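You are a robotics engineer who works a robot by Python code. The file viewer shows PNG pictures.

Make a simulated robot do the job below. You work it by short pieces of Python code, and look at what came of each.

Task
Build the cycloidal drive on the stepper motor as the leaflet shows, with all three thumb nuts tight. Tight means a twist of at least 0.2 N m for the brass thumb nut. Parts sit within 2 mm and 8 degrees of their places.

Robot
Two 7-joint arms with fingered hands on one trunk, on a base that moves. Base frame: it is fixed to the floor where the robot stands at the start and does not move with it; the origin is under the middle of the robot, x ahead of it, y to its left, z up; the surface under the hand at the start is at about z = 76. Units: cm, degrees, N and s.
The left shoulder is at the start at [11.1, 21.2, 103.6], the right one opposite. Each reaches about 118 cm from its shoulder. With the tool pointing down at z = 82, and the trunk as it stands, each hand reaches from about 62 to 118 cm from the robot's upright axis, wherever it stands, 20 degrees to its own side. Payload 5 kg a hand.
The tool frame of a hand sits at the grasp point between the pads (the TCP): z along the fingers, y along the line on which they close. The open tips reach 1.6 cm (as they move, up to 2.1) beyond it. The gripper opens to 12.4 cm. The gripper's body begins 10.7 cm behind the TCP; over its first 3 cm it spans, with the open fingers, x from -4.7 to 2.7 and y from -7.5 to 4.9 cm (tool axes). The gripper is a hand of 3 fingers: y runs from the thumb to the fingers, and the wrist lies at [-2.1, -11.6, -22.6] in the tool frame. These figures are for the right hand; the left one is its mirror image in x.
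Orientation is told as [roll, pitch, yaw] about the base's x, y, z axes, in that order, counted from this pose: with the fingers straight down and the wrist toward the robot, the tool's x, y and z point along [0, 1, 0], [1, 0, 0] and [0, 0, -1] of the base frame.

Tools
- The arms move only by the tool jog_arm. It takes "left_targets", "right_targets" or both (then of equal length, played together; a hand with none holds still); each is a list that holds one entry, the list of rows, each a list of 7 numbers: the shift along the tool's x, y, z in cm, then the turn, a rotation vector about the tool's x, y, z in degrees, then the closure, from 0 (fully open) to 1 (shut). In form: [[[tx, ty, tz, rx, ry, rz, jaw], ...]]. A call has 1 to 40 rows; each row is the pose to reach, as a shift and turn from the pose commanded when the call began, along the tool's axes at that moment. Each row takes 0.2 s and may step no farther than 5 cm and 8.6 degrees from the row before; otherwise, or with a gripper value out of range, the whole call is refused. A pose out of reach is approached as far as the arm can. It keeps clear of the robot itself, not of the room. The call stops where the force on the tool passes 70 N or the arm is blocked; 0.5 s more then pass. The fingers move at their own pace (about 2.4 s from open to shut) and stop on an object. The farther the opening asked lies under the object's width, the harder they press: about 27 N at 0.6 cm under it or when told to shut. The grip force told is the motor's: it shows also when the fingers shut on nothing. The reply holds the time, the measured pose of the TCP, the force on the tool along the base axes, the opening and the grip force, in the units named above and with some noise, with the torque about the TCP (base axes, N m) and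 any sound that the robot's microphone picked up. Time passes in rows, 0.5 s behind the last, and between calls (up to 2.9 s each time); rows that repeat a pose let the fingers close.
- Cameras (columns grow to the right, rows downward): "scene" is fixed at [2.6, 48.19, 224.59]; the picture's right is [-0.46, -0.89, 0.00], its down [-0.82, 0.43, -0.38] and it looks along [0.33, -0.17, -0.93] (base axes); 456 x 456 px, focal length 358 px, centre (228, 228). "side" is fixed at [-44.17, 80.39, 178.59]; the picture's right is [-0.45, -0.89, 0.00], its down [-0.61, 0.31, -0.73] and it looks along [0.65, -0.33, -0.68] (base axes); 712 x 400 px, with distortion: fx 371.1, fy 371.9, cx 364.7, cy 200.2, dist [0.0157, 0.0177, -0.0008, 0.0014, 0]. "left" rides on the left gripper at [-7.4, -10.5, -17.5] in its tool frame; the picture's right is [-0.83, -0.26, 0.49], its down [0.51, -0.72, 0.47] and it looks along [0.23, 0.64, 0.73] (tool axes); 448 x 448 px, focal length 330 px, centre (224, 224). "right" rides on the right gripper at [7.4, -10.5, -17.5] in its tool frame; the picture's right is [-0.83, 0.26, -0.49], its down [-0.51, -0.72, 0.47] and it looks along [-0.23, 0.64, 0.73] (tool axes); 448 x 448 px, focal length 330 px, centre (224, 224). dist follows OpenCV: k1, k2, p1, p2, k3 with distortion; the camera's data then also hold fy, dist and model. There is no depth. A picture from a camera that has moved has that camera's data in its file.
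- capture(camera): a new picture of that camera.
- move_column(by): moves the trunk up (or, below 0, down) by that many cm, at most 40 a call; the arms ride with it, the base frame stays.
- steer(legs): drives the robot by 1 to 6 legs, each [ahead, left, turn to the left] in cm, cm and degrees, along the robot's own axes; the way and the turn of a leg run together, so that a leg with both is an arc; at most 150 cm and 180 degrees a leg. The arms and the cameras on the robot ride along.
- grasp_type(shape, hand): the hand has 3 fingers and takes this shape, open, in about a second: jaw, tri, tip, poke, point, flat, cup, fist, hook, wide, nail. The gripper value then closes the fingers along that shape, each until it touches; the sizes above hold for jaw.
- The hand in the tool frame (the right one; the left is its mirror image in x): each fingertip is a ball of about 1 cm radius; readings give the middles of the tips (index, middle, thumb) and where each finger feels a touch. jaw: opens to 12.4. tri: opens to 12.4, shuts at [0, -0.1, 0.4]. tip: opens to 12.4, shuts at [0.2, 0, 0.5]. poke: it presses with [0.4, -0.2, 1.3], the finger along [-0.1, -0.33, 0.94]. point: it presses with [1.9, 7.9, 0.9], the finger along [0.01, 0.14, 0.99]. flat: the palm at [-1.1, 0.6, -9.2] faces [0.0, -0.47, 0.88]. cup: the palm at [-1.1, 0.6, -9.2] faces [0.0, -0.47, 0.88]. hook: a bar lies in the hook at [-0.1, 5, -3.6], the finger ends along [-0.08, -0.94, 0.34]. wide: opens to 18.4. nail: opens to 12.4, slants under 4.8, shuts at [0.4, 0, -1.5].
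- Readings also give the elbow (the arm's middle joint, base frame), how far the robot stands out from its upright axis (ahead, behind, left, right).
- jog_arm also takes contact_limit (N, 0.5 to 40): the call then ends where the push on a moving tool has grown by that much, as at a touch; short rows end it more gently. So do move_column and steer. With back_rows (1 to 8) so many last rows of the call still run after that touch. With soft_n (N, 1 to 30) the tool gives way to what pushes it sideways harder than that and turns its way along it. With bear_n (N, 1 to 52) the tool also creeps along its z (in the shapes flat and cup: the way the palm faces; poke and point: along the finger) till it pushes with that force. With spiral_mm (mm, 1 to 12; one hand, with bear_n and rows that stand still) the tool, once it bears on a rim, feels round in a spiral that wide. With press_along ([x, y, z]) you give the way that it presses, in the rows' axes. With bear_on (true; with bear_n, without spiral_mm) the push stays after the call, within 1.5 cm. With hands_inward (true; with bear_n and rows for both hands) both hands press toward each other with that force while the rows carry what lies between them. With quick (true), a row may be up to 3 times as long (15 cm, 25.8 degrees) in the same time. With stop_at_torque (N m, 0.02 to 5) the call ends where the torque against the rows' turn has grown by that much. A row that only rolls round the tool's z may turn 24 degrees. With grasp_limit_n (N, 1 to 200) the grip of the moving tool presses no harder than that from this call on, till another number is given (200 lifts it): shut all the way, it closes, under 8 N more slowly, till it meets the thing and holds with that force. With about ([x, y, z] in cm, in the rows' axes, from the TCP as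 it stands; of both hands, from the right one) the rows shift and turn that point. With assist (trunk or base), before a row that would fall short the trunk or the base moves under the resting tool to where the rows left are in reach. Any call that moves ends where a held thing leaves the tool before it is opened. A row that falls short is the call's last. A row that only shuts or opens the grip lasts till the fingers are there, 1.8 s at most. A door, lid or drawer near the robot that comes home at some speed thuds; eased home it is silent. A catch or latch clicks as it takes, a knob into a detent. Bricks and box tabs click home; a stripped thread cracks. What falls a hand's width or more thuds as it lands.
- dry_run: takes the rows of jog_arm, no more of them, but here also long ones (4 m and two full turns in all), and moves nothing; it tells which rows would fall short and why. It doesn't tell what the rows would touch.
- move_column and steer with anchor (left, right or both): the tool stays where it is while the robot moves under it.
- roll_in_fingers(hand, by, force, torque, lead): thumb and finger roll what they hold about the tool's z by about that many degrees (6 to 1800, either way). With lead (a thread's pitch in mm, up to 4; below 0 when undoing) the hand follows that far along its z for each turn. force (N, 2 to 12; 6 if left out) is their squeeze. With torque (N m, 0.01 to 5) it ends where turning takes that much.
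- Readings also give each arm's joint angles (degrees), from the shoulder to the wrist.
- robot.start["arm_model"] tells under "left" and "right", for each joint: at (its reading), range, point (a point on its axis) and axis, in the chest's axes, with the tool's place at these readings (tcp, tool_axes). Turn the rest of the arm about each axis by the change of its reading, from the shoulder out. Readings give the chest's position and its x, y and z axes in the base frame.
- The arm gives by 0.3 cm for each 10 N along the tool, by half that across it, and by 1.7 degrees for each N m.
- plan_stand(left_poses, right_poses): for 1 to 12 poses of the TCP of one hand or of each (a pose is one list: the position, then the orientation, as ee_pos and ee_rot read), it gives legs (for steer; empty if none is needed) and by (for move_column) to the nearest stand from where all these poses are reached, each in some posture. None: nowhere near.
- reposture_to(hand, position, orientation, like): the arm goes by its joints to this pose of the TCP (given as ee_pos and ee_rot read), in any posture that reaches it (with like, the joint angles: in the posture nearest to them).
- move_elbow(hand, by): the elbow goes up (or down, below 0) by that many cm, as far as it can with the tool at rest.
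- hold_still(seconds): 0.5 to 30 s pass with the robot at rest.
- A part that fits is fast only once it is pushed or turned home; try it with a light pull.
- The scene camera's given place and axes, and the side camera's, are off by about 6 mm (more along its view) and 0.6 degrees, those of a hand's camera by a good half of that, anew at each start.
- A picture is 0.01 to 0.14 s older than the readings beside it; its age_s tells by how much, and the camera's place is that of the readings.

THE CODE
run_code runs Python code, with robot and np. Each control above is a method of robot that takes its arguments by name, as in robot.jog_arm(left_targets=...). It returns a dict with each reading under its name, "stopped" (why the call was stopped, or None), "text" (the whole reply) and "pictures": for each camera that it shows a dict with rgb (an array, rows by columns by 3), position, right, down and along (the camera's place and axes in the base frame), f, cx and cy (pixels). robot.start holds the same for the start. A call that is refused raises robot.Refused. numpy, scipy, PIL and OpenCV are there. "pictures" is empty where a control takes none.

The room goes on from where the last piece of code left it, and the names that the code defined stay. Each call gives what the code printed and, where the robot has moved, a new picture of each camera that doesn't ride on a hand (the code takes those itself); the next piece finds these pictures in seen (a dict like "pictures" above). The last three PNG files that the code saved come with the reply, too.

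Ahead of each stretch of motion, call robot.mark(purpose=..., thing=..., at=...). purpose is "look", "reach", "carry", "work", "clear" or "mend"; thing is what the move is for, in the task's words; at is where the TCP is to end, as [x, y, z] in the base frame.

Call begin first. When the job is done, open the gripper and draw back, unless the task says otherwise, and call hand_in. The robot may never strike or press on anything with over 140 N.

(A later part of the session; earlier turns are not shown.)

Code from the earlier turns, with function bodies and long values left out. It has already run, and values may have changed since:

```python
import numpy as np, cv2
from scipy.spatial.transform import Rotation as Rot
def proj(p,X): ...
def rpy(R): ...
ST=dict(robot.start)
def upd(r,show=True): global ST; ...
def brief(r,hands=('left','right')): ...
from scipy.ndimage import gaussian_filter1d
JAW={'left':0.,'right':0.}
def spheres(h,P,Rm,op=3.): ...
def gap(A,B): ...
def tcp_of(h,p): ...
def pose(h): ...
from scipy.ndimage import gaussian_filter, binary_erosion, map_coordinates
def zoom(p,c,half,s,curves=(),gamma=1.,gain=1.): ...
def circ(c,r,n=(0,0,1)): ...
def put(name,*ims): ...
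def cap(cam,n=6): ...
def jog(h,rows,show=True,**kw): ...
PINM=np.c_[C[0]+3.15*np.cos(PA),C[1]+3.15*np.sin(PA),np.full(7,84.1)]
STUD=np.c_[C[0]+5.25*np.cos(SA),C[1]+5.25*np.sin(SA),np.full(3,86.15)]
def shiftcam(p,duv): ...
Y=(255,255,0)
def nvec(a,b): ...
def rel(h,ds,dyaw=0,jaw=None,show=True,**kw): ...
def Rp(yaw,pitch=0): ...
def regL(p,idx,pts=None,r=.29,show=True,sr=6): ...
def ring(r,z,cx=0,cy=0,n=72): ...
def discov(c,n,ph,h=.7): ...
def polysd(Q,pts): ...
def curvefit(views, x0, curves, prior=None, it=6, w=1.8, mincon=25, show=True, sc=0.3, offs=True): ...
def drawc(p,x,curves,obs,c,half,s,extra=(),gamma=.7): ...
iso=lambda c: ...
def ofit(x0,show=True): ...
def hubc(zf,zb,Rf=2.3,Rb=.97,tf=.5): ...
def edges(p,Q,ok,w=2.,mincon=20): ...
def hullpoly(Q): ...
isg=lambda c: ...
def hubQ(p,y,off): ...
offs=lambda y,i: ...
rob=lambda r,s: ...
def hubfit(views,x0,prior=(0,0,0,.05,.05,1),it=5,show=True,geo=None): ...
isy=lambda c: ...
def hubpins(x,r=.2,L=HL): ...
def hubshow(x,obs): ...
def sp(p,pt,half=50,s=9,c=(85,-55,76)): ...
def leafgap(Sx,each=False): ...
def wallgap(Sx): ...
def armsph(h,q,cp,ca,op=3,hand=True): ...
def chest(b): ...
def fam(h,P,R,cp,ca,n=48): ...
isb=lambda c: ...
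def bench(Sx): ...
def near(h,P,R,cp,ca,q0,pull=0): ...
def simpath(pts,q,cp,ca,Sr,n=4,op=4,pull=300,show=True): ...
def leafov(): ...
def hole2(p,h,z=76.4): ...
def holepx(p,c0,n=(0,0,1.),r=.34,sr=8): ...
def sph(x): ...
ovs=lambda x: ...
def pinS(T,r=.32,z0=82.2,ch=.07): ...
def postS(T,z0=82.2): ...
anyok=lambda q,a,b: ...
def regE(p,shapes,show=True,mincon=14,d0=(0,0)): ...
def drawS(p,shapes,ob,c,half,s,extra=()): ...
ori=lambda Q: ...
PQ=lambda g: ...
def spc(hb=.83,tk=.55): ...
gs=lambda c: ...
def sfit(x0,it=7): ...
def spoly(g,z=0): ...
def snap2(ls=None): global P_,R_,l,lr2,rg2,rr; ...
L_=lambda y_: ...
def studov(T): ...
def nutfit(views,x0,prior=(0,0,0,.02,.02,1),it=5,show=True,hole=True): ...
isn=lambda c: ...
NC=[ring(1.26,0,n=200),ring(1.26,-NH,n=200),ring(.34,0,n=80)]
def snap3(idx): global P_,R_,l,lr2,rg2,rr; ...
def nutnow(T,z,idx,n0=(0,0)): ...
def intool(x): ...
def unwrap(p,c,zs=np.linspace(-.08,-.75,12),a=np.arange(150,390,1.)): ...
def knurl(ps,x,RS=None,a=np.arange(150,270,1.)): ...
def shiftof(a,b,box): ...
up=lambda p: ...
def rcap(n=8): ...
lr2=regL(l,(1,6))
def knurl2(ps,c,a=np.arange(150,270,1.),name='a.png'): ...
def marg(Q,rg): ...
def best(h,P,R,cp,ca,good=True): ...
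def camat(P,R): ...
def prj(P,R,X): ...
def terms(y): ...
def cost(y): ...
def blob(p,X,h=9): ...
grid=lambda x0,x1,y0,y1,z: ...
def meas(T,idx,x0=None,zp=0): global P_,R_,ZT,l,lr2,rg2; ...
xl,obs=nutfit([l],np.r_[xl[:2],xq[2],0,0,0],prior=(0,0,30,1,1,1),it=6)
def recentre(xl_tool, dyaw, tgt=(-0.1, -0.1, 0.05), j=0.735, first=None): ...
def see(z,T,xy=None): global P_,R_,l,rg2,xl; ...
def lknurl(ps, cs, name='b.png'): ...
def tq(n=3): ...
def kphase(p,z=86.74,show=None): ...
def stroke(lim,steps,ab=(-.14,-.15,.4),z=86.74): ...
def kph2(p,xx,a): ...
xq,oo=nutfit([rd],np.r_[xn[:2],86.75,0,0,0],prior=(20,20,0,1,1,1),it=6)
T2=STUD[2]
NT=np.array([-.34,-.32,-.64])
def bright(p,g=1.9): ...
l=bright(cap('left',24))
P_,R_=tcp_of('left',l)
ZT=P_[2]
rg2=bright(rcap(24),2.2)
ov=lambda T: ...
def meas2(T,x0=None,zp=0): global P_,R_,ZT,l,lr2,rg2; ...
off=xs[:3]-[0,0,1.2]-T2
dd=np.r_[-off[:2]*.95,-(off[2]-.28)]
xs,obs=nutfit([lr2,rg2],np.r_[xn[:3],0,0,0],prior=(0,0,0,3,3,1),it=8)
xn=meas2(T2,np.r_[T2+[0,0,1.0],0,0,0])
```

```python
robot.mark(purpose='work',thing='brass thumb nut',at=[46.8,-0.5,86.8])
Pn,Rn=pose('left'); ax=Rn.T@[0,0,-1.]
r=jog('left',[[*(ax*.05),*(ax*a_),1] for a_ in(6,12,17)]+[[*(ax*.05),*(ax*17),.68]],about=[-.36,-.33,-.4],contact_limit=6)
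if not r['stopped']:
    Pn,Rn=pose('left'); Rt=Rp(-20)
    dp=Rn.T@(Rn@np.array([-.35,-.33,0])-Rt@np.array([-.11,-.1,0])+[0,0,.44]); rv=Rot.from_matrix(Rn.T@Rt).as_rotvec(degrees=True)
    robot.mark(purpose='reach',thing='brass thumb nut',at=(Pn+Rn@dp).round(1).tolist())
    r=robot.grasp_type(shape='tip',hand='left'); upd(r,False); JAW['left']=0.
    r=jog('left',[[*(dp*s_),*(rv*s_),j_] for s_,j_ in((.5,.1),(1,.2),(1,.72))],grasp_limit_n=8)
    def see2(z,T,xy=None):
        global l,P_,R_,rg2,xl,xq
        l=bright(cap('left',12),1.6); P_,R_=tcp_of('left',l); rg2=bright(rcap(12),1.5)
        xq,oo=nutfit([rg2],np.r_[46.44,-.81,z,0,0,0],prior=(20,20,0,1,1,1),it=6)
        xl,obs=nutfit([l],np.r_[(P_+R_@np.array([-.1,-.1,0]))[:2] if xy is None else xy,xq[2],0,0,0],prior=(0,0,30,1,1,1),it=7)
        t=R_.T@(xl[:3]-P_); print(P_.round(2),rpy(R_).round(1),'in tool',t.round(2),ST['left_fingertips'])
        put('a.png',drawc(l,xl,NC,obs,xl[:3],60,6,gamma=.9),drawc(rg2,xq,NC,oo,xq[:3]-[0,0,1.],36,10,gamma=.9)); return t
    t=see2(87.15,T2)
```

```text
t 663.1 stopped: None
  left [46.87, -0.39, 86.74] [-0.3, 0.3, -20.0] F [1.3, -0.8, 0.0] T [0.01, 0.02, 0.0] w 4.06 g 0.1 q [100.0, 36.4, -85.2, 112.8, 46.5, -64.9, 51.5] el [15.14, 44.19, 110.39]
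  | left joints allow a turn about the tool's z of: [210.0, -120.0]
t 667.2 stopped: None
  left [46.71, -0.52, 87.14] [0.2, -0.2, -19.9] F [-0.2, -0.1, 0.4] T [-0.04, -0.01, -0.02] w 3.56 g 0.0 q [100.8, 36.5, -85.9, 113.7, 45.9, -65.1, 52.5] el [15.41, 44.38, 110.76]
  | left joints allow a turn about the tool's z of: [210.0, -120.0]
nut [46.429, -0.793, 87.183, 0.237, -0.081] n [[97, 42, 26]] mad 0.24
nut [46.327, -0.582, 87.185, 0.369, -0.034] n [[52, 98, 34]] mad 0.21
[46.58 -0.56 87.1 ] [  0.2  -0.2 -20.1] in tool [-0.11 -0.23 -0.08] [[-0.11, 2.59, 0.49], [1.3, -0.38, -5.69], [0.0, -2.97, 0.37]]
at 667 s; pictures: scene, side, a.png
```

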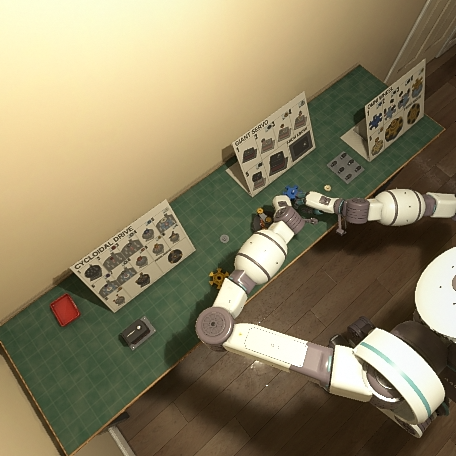

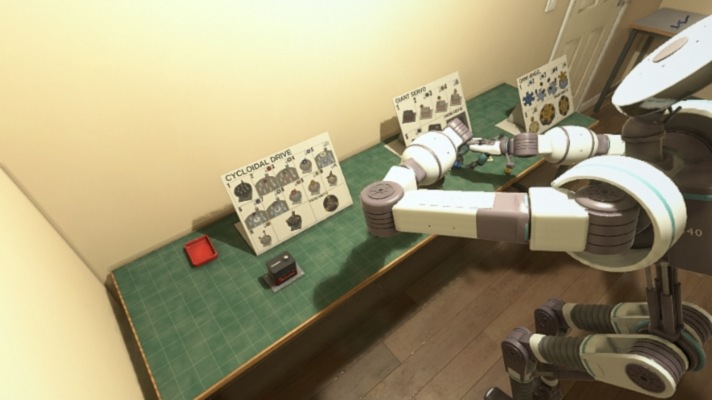

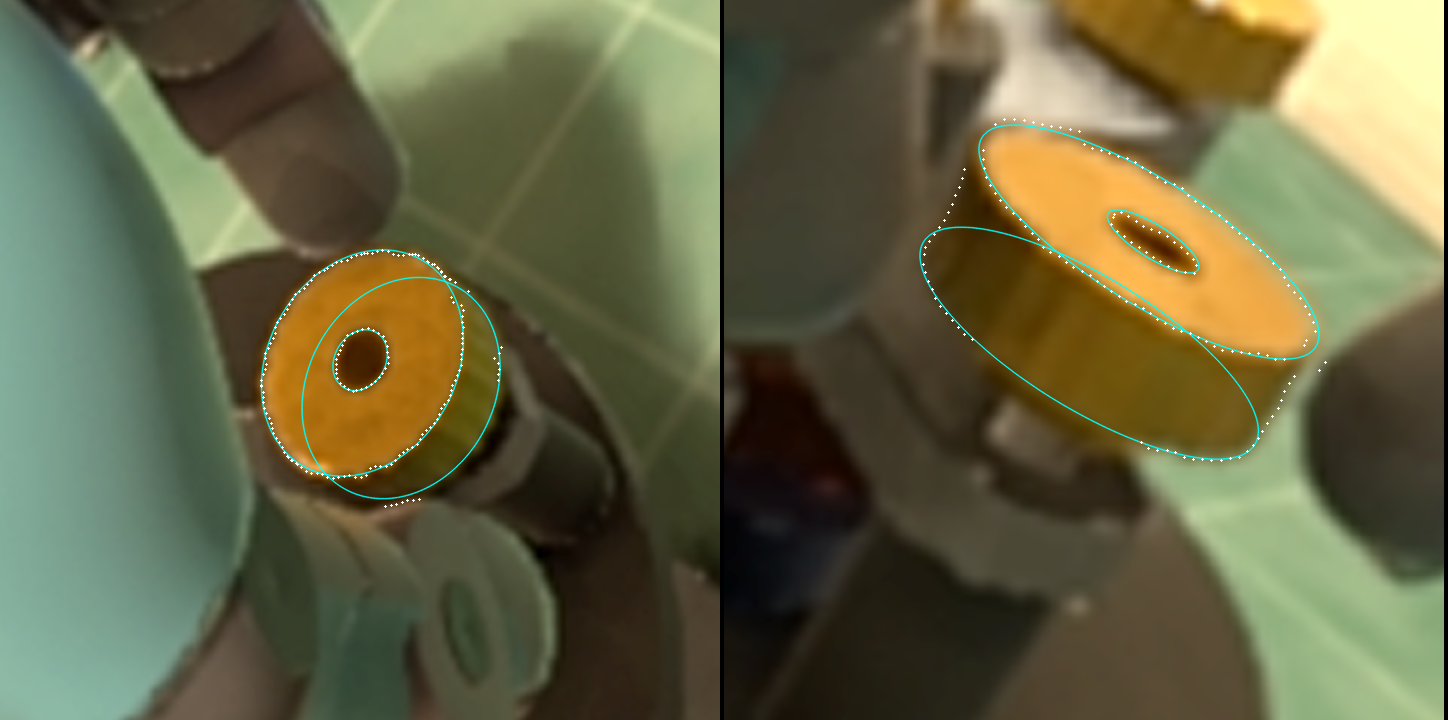

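```python
robot.mark(purpose='work',thing='brass thumb nut',at=[46.7,-0.5,86.8])
r=robot.roll_in_fingers(hand='left',by=960,force=6,lead=1.4); upd(r,False); brief(r,['left']); JAW['left']=.735
t=see2(86.78,T2)
```

```text
t 723.3 stopped: None
  left [46.7, -0.61, 86.76] [0.1, -0.3, -19.9] F [0.1, -0.6, 0.3] T [0.01, 0.0, -0.04] w 2.76 g 0.1 q [100.6, 36.5, -86.0, 113.6, 45.6, -64.9, 52.6] el [15.15, 44.36, 110.44]
  | left_mean force: [-0.81, 0.26, 0.0]
  | right_mean force: [0.14, 0.1, 0.1]
  | fingers rolled: 958.0
  | strokes: 27
nut [46.447, -0.808, 86.783, 0.282, 0.092] n [[73, 57, 26]] mad 0.17
nut [46.409, -0.601, 86.784, -0.116, 0.295] n [[58, 99, 34]] mad 0.22
[46.64 -0.59 86.81] [  0.2  -0.2 -20.1] in tool [-0.09 -0.22  0.03] [[-0.26, 2.19, 0.49], [1.29, -0.38, -6.05], [0.14, -2.7, 0.4]]
at 723 s; pictures: scene, side, a.png
```

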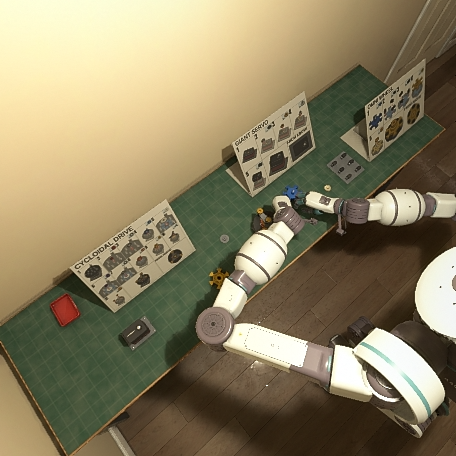

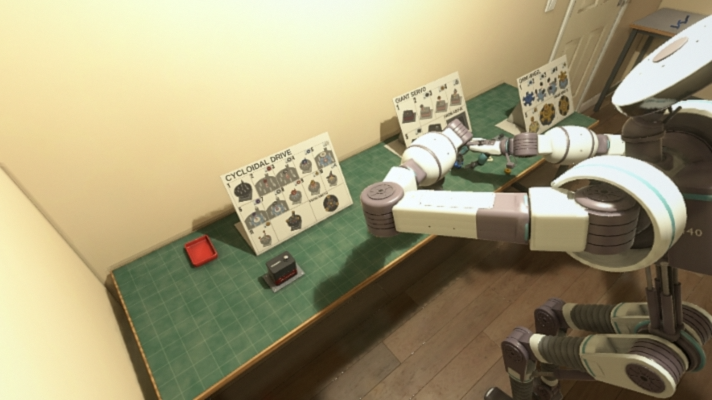

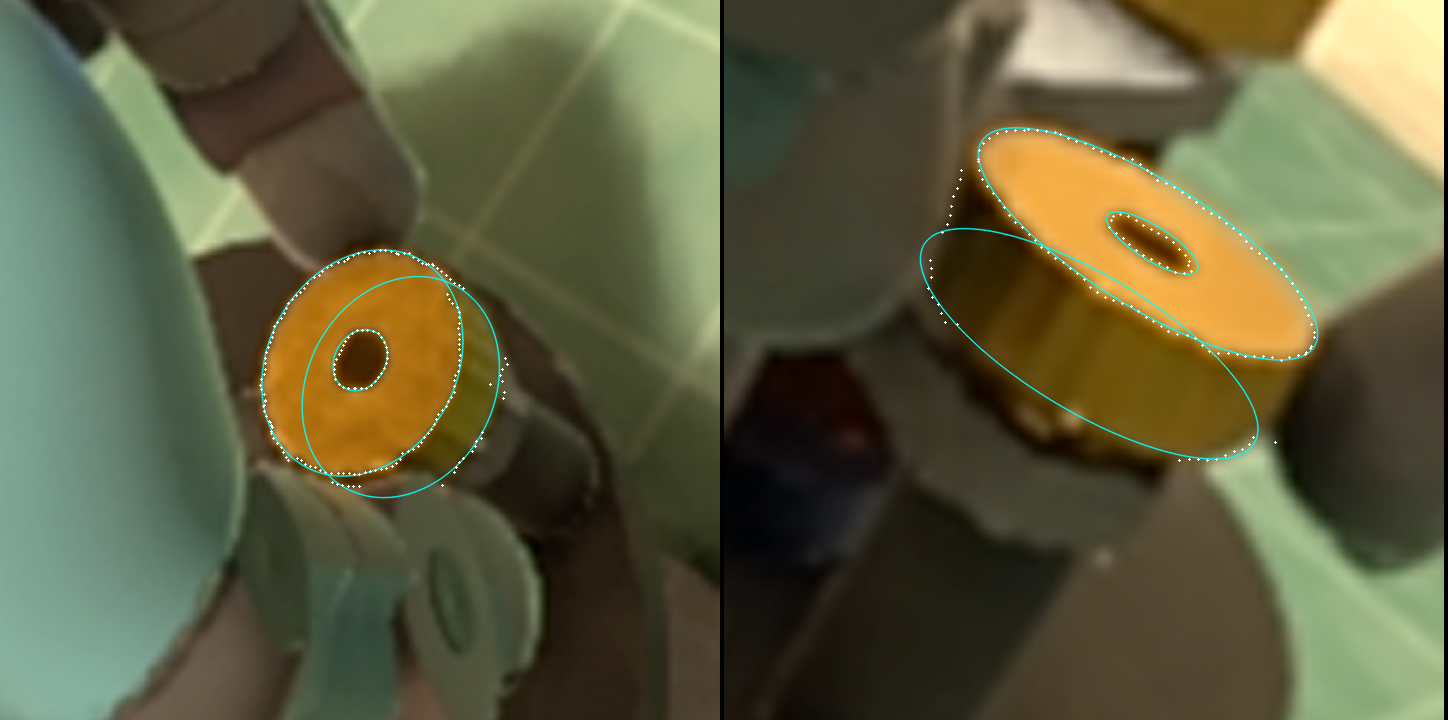

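```python
r=robot.roll_in_fingers(hand='left',by=145,force=6,lead=1.2); upd(r,False); brief(r,['left']); JAW['left']=.735
t=see2(86.74,T2)
```

```text
t 736.4 stopped: it turns too hard, or the strokes slip, at about 0.12 N m
  left [46.62, -0.59, 86.87] [0.1, -0.3, -19.9] F [-0.8, -0.6, 0.2] T [-0.01, -0.01, -0.04] w 2.58 g 0.1 q [100.6, 36.5, -85.9, 113.7, 45.6, -65.0, 52.5] el [15.41, 44.4, 110.53]
  | left_mean force: [-1.35, 0.71, 0.16]
  | right_mean force: [-0.15, -0.19, -0.01]
  | fingers rolled: 136.0
  | strokes: 5
  | stopped: it turns too hard, or the strokes slip, at about 0.12 N m
nut [46.447, -0.815, 86.782, 0.416, -0.191] n [[76, 62, 26]] mad 0.2
nut [46.307, -0.646, 86.782, -0.007, 0.061] n [[66, 89, 34]] mad 0.23
[46.59 -0.62 86.83] [  0.1  -0.2 -20.2] in tool [-0.12 -0.25  0.05] [[-0.41, 2.15, 0.5], [1.21, -0.38, -6.15], [0.22, -2.71, 0.41]]
at 736 s; pictures: scene, side, a.png
```

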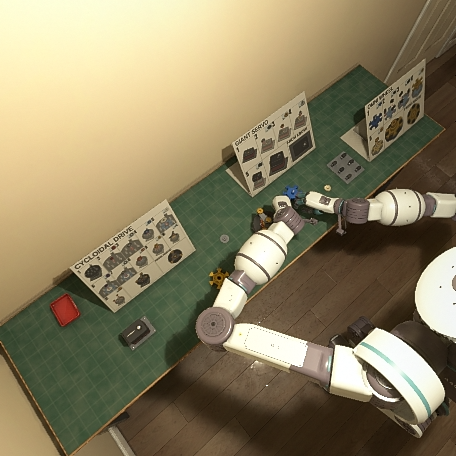

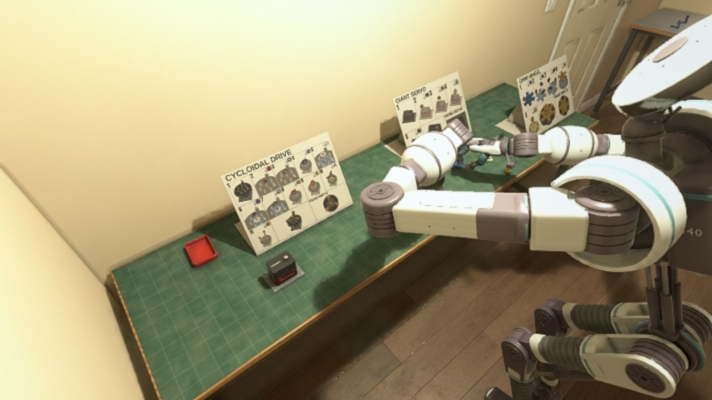

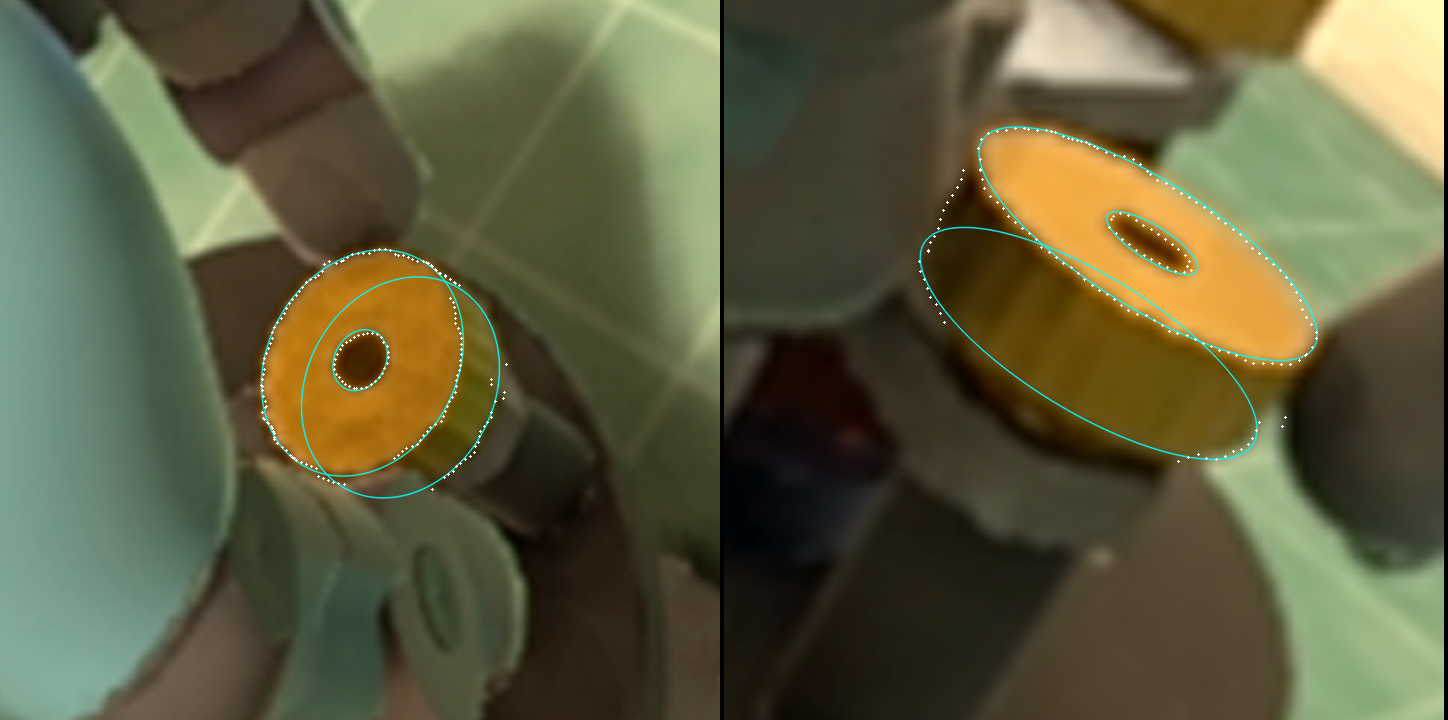

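```python
r=recentre([-.12,-.2,.05],15,tgt=(-.12,-.14,.05),j=.725)
t=see2(86.78,T2)
cA=np.r_[46.447,-.812,86.78]
def rk(): 
    p=rcap(16); return kph2(p,cA,np.arange(185,275,1.)),p
print(rk()[0])
```

```text
t 737.5 stopped: None
  left [46.58, -0.49, 86.82] [0.1, -0.1, -4.6] F [-0.2, -0.4, -0.4] T [-0.01, 0.01, 0.0] w 3.01 g 0.1 q [99.1, 33.9, -85.0, 114.7, 39.1, -76.2, 68.4] el [16.56, 42.69, 109.54]
  | left joints allow a turn about the tool's z of: [230.0, -110.0]
nut [46.439, -0.809, 86.811, 0.423, 0.126] n [[49, 51, 26]] mad 0.17
nut [46.406, -0.478, 86.81, -0.34, -0.233] n [[64, 110, 34]] mad 0.21
[46.57 -0.44 86.99] [ 0.1 -0.  -4.8] in tool [-0.05 -0.16  0.18] [[-0.08, 2.68, 0.56], [1.17, -0.51, -5.66], [0.02, -2.72, 0.51]]
(14.6, 0.029)
at 737 s; pictures: scene, side, a.png
```

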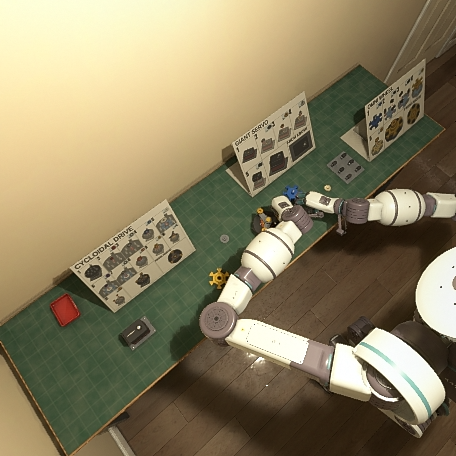

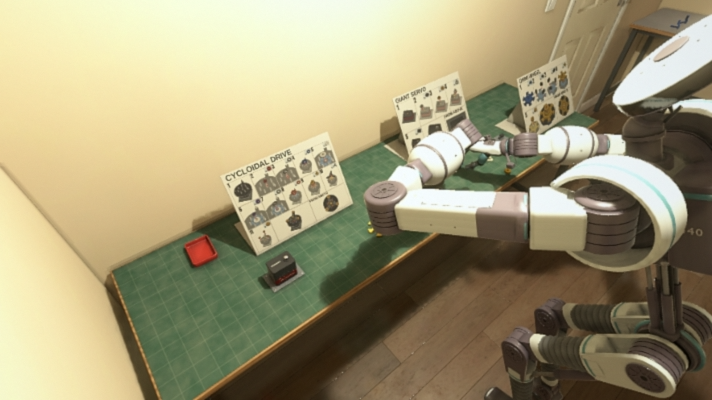

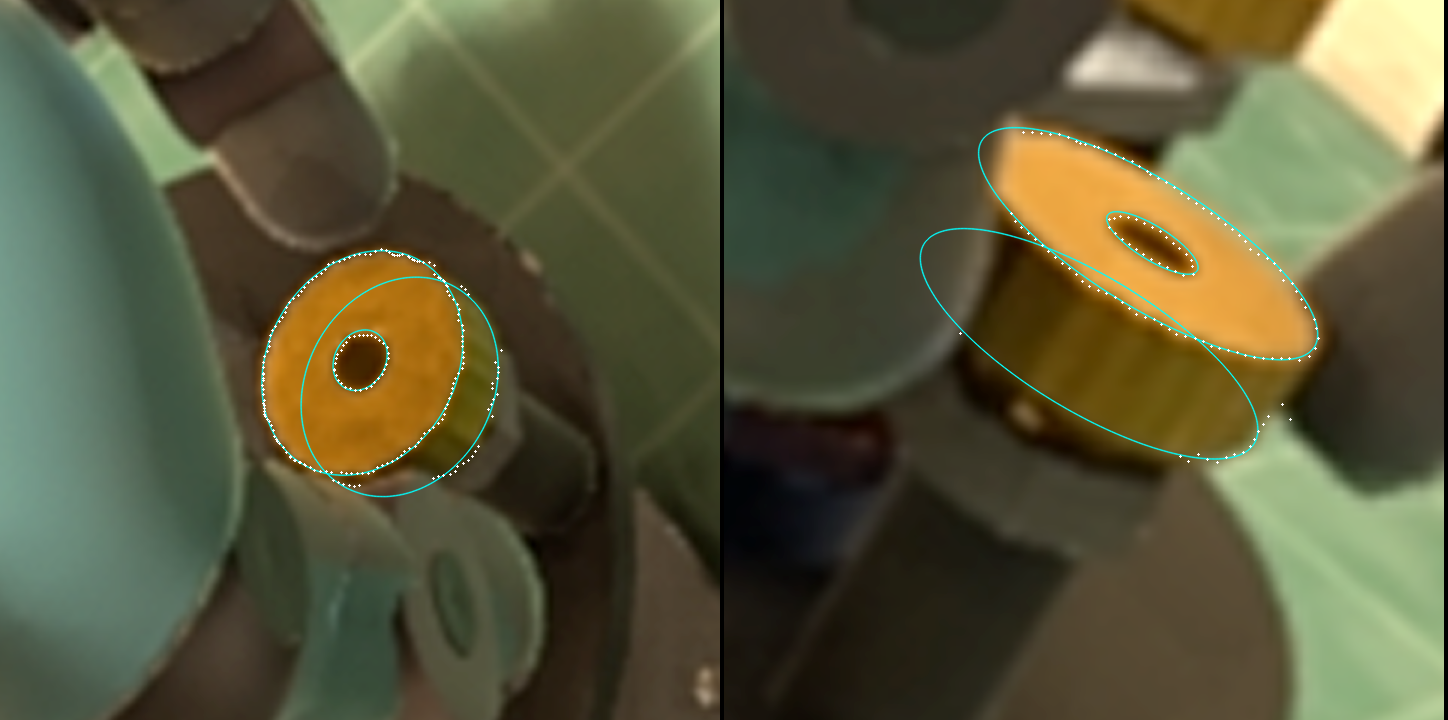

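```python
KA=np.arange(205,285,1.)
def rk(): 
    p=rcap(16); return kph2(p,cA,KA)
def short(r): print(r['time'],r['stopped'],'P',r['left_ee_pos'],'yaw',r['left_ee_rot'][2],'F',r['left_contact_force'],'Tz',r['left_ft_torque'][2],'g',r['left_gripper_force'],'touch',r.get('left_touch'),'tips',r['left_fingertips'][::2],'knurl',rk(),[x for x in r['text'].split('\n') if 'sound' in x or 'crack' in x or 'heard' in x])
def stroke2(lim,steps,ab=(-.11,-.16,.4),goal=.27):
    r=jog('left',[[0,0,0,0,0,0,1]]*2,grasp_limit_n=lim,show=False); short(r); out=[]
    if r['left_gripper_force']<.7*lim or np.hypot(*r['left_contact_force'][:2])>7: return out
    for a_,n in steps:
        r=jog('left',[[0,0,0,0,0,a_*(i+1)/n,1] for i in range(n)],stop_at_torque=max(.12,.35-max(0,r['left_ft_torque'][2])),about=list(ab),show=False); short(r)
        out.append(r['left_ft_torque'][2])
        if r['stopped'] or np.hypot(*r['left_contact_force'][:2])>8 or (len(out)>1 and np.mean(out[-2:])>goal): break
    return out
robot.mark(purpose='work',thing='brass thumb nut',at=[46.6,-0.5,86.8])
print(rk()); print(stroke2(16,[(10,3),(7,2),(7,2),(7,2)]))
```

```text
(14.3, 0.021)
739.1 None P [46.55, -0.47, 86.78] yaw -4.6 F [-1.9, 0.6, -0.7] Tz 0.0 g 16.1 touch [[-0.19, 0.93, 0.53], None, [-0.03, -1.49, 0.34]] tips [[-0.22, 1.59, 0.53], [-0.04, -2.26, 0.44]] knurl (14.1, 0.03) []
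740.1 None P [46.63, -0.31, 86.97] yaw -14.7 F [-1.1, 0.9, -0.1] Tz 0.12 g 16.1 touch [[-0.29, 1.01, 0.53], None, [-0.22, -1.39, 0.37]] tips [[-0.22, 1.66, 0.55], [-0.19, -2.21, 0.44]] knurl (13.6, 0.02) []
740.9 None P [46.62, -0.33, 86.96] yaw -21.5 F [0.5, 1.0, 0.4] Tz 0.15 g 15.9 touch [[-0.29, 1.03, 0.53], None, [-0.18, -1.41, 0.38]] tips [[-0.22, 1.66, 0.55], [-0.19, -2.21, 0.44]] knurl (6.9, 0.01) []
741.8 None P [46.68, -0.44, 86.81] yaw -28.6 F [0.4, 1.9, -0.4] Tz 0.17 g 16.1 touch [[-0.33, 1.01, 0.46], None, [-0.03, -1.43, 0.35]] tips [[-0.22, 1.66, 0.55], [-0.19, -2.21, 0.44]] knurl (14.8, 0.011) []
742.6 None P [46.69, -0.48, 86.8] yaw -35.3 F [-1.1, -1.0, -0.1] Tz 0.16 g 16.3 touch [[-0.27, 1.0, 0.47], None, [-0.04, -1.44, 0.45]] tips [[-0.22, 1.66, 0.55], [-0.05, -2.17, 0.46]] knurl (14.9, 0.014) []
[0.12, 0.15, 0.17, 0.16]
at 743 s; pictures: scene, side
```

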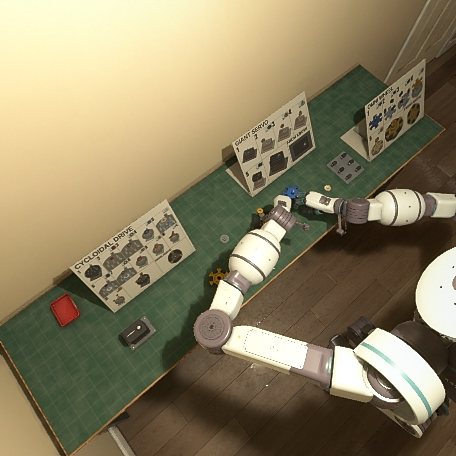

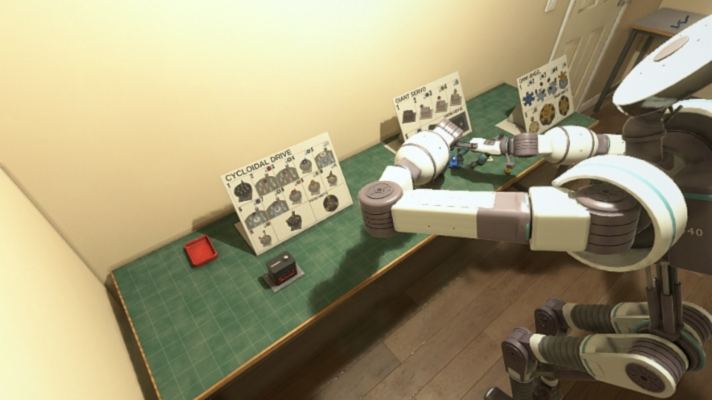

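```python
r=recentre([-.13,-.2,.05],31,tgt=(-.13,-.2,.05),j=.725,first=True)
t=see2(86.78,T2)
```

```text
t 745.0 stopped: None
  left [46.7, -0.43, 86.85] [-0.1, -0.2, -5.0] F [-0.5, -0.6, -0.2] T [0.0, -0.01, 0.0] w 3.27 g 0.0 q [99.2, 34.1, -84.9, 114.9, 39.2, -75.9, 68.3] el [16.65, 42.68, 109.46]
  | left joints allow a turn about the tool's z of: [230.0, -110.0]
nut [46.423, -0.785, 86.781, 0.443, 0.186] n [[50, 52, 26]] mad 0.19
nut [46.347, -0.5, 86.788, -0.207, -0.173] n [[70, 122, 34]] mad 0.19
[46.59 -0.43 86.9 ] [ 0.  -0.2 -5. ] in tool [-0.09 -0.24  0.11] [[-0.11, 2.63, 0.48], [1.35, -0.38, -5.74], [0.07, -2.86, 0.42]]
at 745 s; pictures: scene, side, a.png
```

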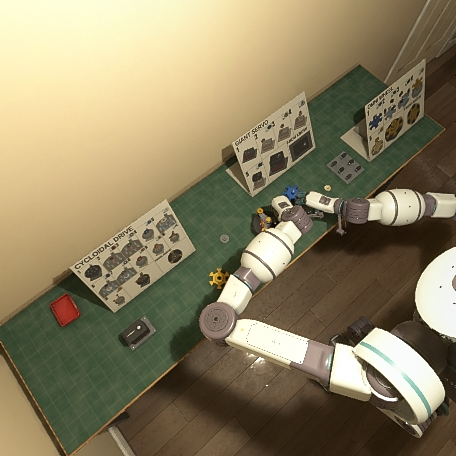

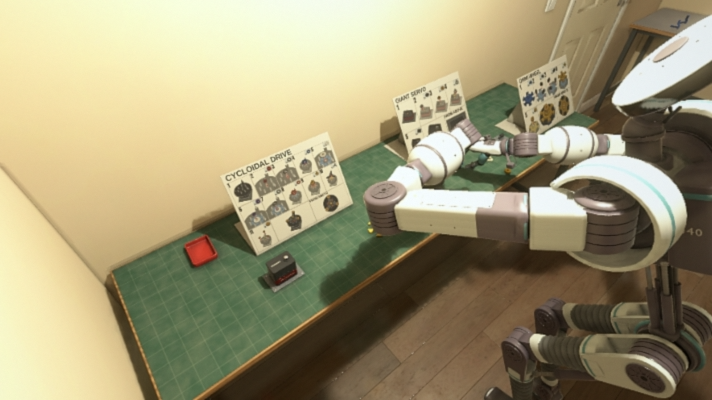

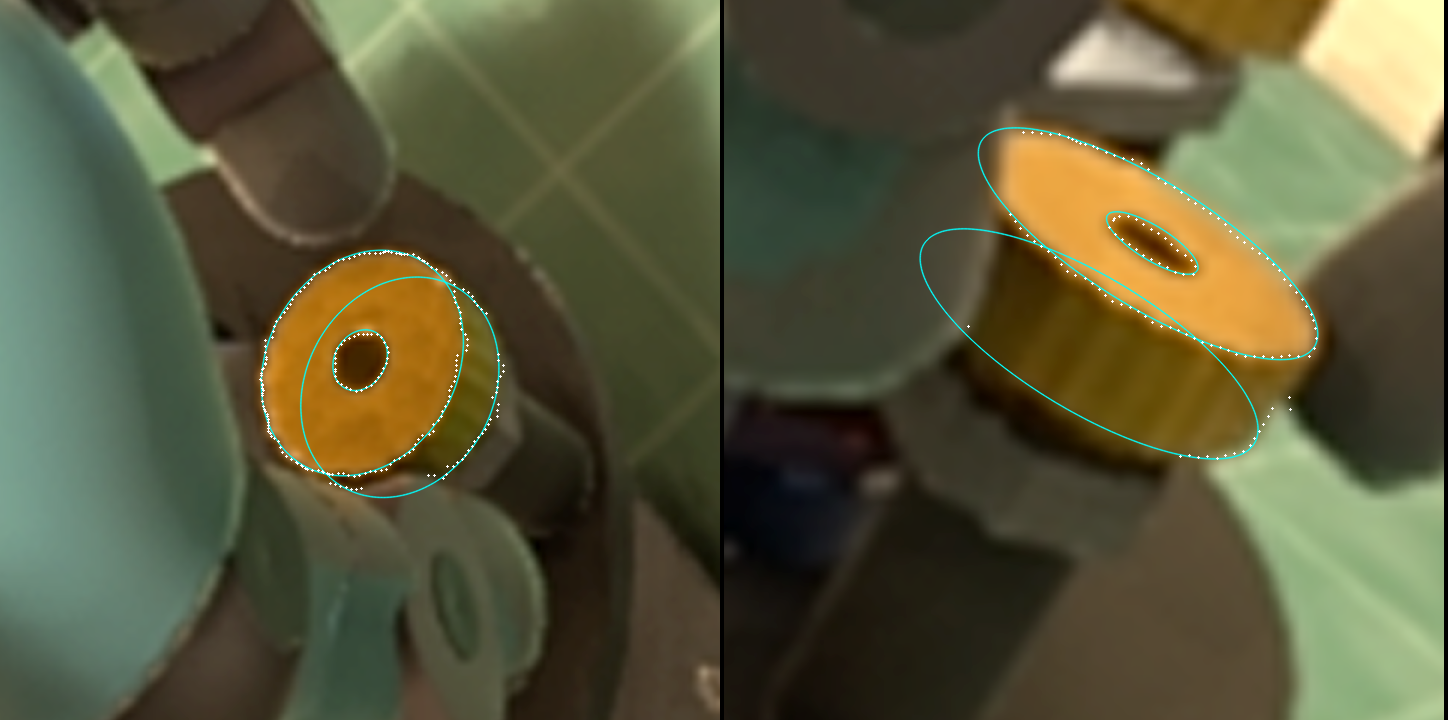

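```python
print(rk()); print(stroke2(23,[(12,3),(6,2),(6,2),(6,2)],ab=(-.13,-.22,.4),goal=.25))
```

```text
(6.7, 0.024)
746.7 None P [46.58, -0.38, 86.88] yaw -4.9 F [-0.7, 2.3, -0.3] Tz 0.03 g 22.9 touch [[-0.34, 0.88, 0.54], None, [-0.11, -1.56, 0.33]] tips [[-0.43, 1.6, 0.51], [0.02, -2.27, 0.31]] knurl (7.8, 0.031) []
747.8 None P [46.63, -0.37, 86.86] yaw -16.3 F [0.6, 4.7, 0.2] Tz 0.16 g 23.1 touch [[-0.32, 1.05, 0.58], None, [-0.17, -1.53, 0.38]] tips [[-0.32, 1.61, 0.58], [-0.08, -2.18, 0.34]] knurl (5.3, 0.018) []
748.5 None P [46.7, -0.38, 86.92] yaw -22.7 F [1.8, 4.0, -0.7] Tz 0.22 g 23.5 touch [[-0.35, 1.07, 0.5], None, [-0.2, -1.49, 0.42]] tips [[-0.32, 1.61, 0.58], [-0.44, -2.21, 0.33]] knurl (4.8, 0.013) []
749.2 None P [46.73, -0.42, 86.92] yaw -28.7 F [1.0, 1.8, 0.4] Tz 0.17 g 23.3 touch [[-0.4, 0.92, 0.52], None, [-0.28, -1.46, 0.28]] tips [[-0.32, 1.61, 0.58], [-0.29, -2.14, 0.34]] knurl (13.8, 0.008) []
749.9 None P [46.71, -0.45, 86.85] yaw -34.2 F [2.8, 3.5, 0.6] Tz 0.19 g 23.0 touch [[-0.41, 1.02, 0.44], None, [-0.3, -1.49, 0.26]] tips [[-0.32, 1.61, 0.58], [-0.29, -2.14, 0.34]] knurl (14.0, 0.005) []
[0.16, 0.22, 0.17, 0.19]
at 750 s; pictures: scene, side
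```

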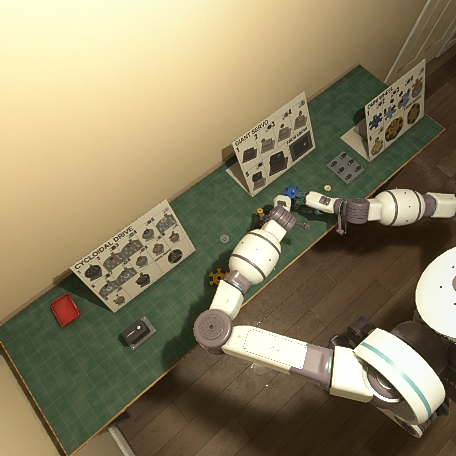

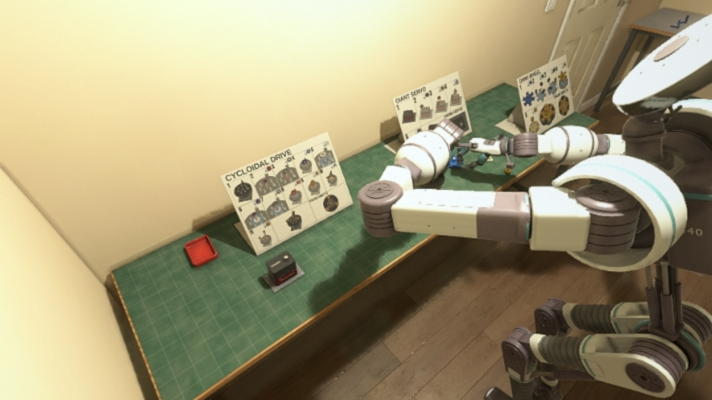

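```python
def rimphase(p,c,a,r0=1.26):
    # phase of the 24 teeth in the outline of the top face (bright top against the dark wall)
    A=np.radians(a); rs=np.linspace(r0-.22,r0+.22,23); I=[]
    for r_ in rs:
        uv=proj(p,np.c_[c[0]+r_*np.cos(A),c[1]+r_*np.sin(A),np.full(len(A),c[2])]); I.append(map_coordinates(p['rgb'][...,0].astype(float),(uv-.5).T[::-1],order=3))
    I=np.array(I); hi=gaussian_filter1d(I[:3].mean(0),8); lo=gaussian_filter1d(I[-3:].mean(0),8); U=((I-lo)/(hi-lo)).mean(0)*.44
    U=U-gaussian_filter1d(U,7,mode='nearest'); w=np.hanning(len(a)); z=(U*w*np.exp(24j*A)).sum()/w.sum()
    return round(float(np.degrees(np.angle(z))/24%15),1),round(float(abs(z)),4)
def lrim(z=86.78):
    p=cap('left',24); P,R=tcp_of('left',p); xx,_=nutfit([bright(p,1.5)],np.r_[(P+R@np.array([-.2,-.2,0]))[:2],z,0,0,0],prior=(0,0,30,3,3,1),it=7,show=False); y_=rpy(R)[2]
    return rimphase(p,xx[:3],np.arange(y_+215,y_+335,1.)),rimphase(p,xx[:3],np.arange(y_+40,y_+140,1.))
def rk(): return lrim(),rimphase(rcap(24),cA,np.arange(170,290,1.))
print(rk())
out=[]
for k in range(3):
    r=jog('left',[[-.03,0,0,0,0,2,1],[-.06,0,0,0,0,4,1]],about=[-.3,-.22,.4],grasp_limit_n=25.5,show=False); short(r); out.append(r['left_ft_torque'][2])
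    if np.hypot(*r['left_contact_force'][:2])>8.5 or np.mean(out[-2:])>.25: break
```

```text
(((3.9, 0.0056), (3.3, 0.0079)), (3.1, 0.0403))
750.8 None P [45.64, -1.67, 86.9] yaw -39.4 F [-16.4, -16.1, 0.5] Tz 0.0 g 25.5 touch [[0.12, 0.53, 0.32], None, [0.26, -1.05, 0.21]] tips [[-0.41, 0.87, 0.26], [-0.17, -1.7, 0.31]] knurl (((3.4, 0.0157), (9.9, 0.0623)), (13.0, 0.1027)) []
at 751 s; pictures: scene, side
```

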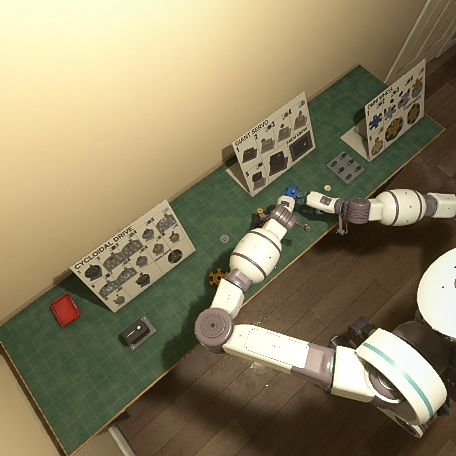

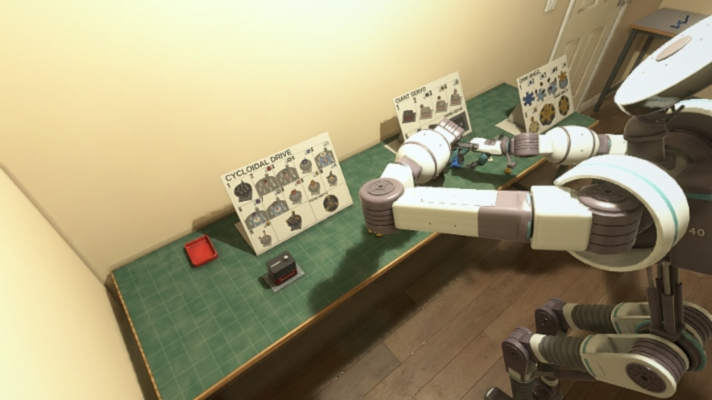

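```python
robot.mark(purpose='mend',thing='brass thumb nut',at=[46.7,-0.5,86.8])
r=jog('left',[[0,0,0,0,0,0,.66]])
Pn,Rn=pose('left'); PR2,RR2=pose('right'); Sr=spheres('right',PR2,RR2,2)
for P in (Pn,np.array([46.7,-.5,86.85])):
    for y_ in(-39,-25,-55): print(P.round(1),y_,[round(gap(spheres('left',P,Rp(y_),op),Sr),1) for op in(4,12.4)])
print([(PR2+RR2@np.array(t_)).round(1) for t_ in ST['right_fingertips']])
l=cap('left',8); rr=cap('right',8)
put('a.png',cv2.resize(bright(l,1.3)['rgb'],None,fx=1.7,fy=1.7,interpolation=cv2.INTER_CUBIC),cv2.resize(rr['rgb'],None,fx=1.7,fy=1.7,interpolation=cv2.INTER_CUBIC))
```

```text
t 753.8 stopped: None
  left [45.44, -1.78, 86.68] [-0.5, 0.4, -39.7] F [0.7, -0.2, -0.4] T [0.03, 0.04, 0.0] w 4.21 g 0.1 q [102.3, 37.5, -87.8, 111.2, 59.1, -54.4, 29.3] el [14.89, 44.95, 112.17]
  | left_mean force: [-0.62, -0.22, 0.22]
  | right_mean force: [-0.13, -0.11, 0.31]
  | left joints allow a turn about the tool's z of: [190.0, -140.0]
[45.3 -1.8 86.7] -39 [np.float64(2.6), np.float64(1.4)]
[45.3 -1.8 86.7] -25 [np.float64(3.6), np.float64(3.2)]
[45.3 -1.8 86.7] -55 [np.float64(1.6), np.float64(-0.5)]
[46.7 -0.5 86.8] -39 [np.float64(4.1), np.float64(3.2)]
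[46.7 -0.5 86.8] -25 [np.float64(5.2), np.float64(5.1)]
[46.7 -0.5 86.8] -55 [np.float64(3.0), np.float64(1.2)]
[array([ 48.4, -10.4,  84.4]), array([ 49.6, -12.5,  84.4]), array([ 46. , -12.9,  83. ])]
at 754 s; pictures: scene, side, a.png
```

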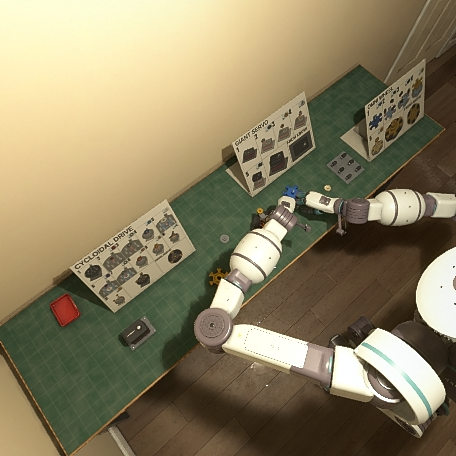

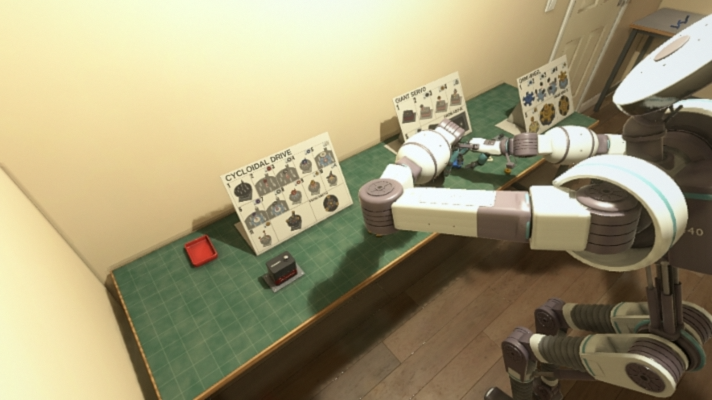

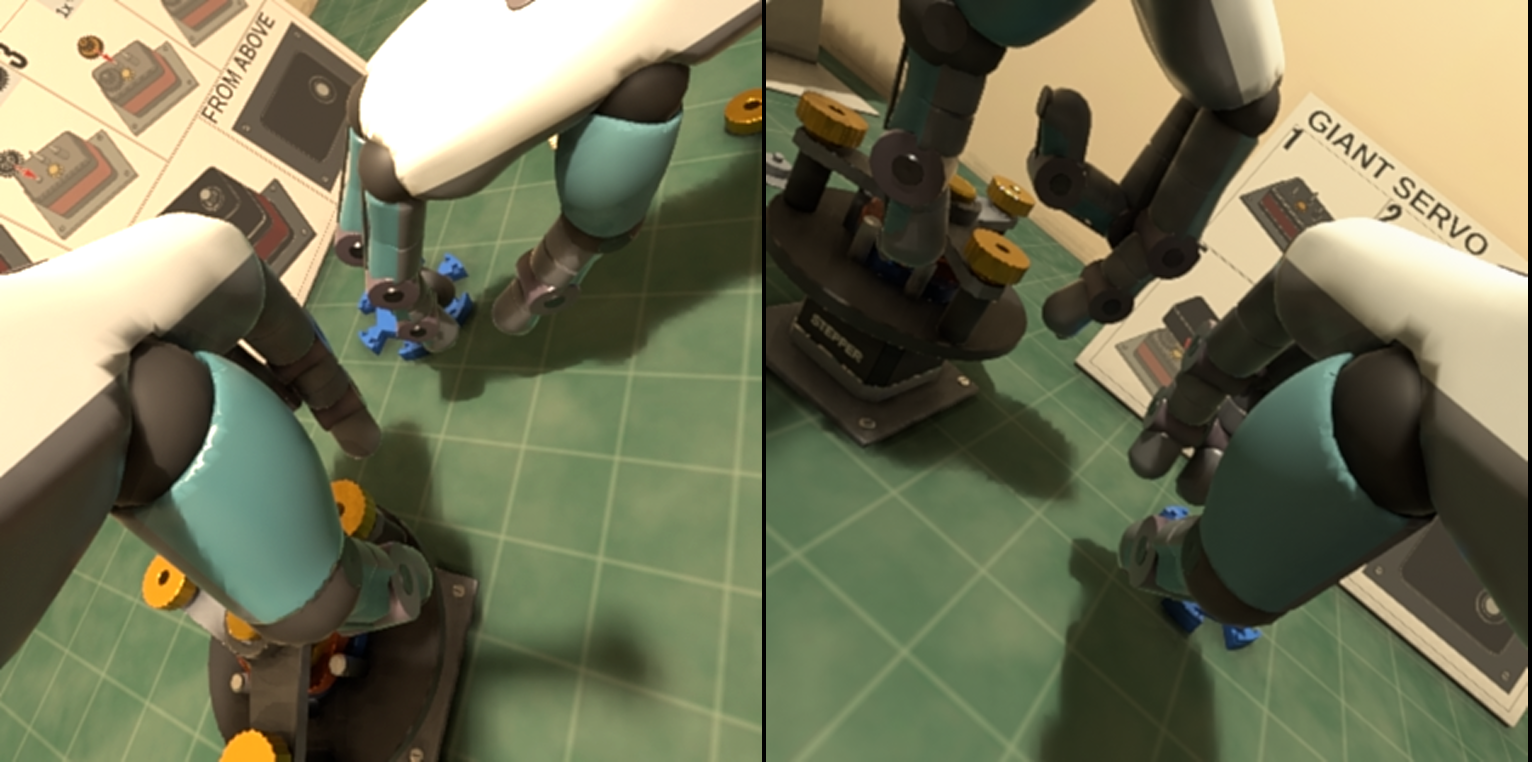

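```python
r=jog('left',[[0,0,0,0,0,-6,.62],[0.05,0,0,0,0,-12,.55],[0.1,0,0,0,0,-16,.5]],about=[-.25,-.2,.4],contact_limit=8,grasp_limit_n=20)
r=robot.grasp_type(shape='tri',hand='left'); upd(r,False); JAW['left']=0.; print(r['left_fingertips'])
r=jog('left',[[0,0,0,0,0,0,.62]]); print(r['left_fingertips'])
t=see2(86.78,T2)
l=cap('left',8); rr=cap('right',8)
put('b.png',zoom(bright(l,1.4),cA,110,3.3),zoom(bright(rr,1.3),cA,90,4))
```

```text
t 754.9 stopped: None
  left [46.56, -0.31, 86.88] [0.2, 0.0, -23.0] F [0.1, 0.2, -0.3] T [0.0, 0.02, -0.01] w 5.9 g 0.1 q [100.2, 36.8, -85.6, 113.1, 47.5, -63.4, 48.6] el [15.2, 44.54, 110.83]
  | left joints allow a turn about the tool's z of: [210.0, -120.0]
[[-1.19, 6.93, 0.55], [1.22, 6.37, 0.51], [-0.02, -7.17, 0.14]]
t 757.9 stopped: None
  left [46.58, -0.31, 86.88] [0.4, 0.1, -23.1] F [-0.2, 0.2, 1.2] T [0.0, -0.02, 0.0] w 4.75 g 0.0 q [100.2, 36.8, -85.7, 113.1, 47.5, -63.4, 48.5] el [15.2, 44.54, 110.83]
  | left_mean force: [-0.16, -0.22, 0.06]
  | right_mean force: [-0.07, 0.02, 0.08]
  | left joints allow a turn about the tool's z of: [210.0, -120.0]
[[-1.18, 3.3, 0.48], [1.17, 3.34, 0.49], [-0.06, -3.6, 0.46]]
nut [46.444, -0.797, 86.782, 0.309, 0.042] n [[78, 57, 26]] mad 0.19
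nut [46.38, -0.694, 86.787, -0.152, 0.171] n [[61, 116, 34]] mad 0.19
[46.56 -0.6  86.88] [  0.2   0.2 -23.1] in tool [-0.16 -0.13  0.1 ] [[-1.18, 3.3, 0.48], [1.17, 3.34, 0.49], [-0.06, -3.6, 0.46]]
at 758 s; pictures: scene, side, a.png, b.png
```

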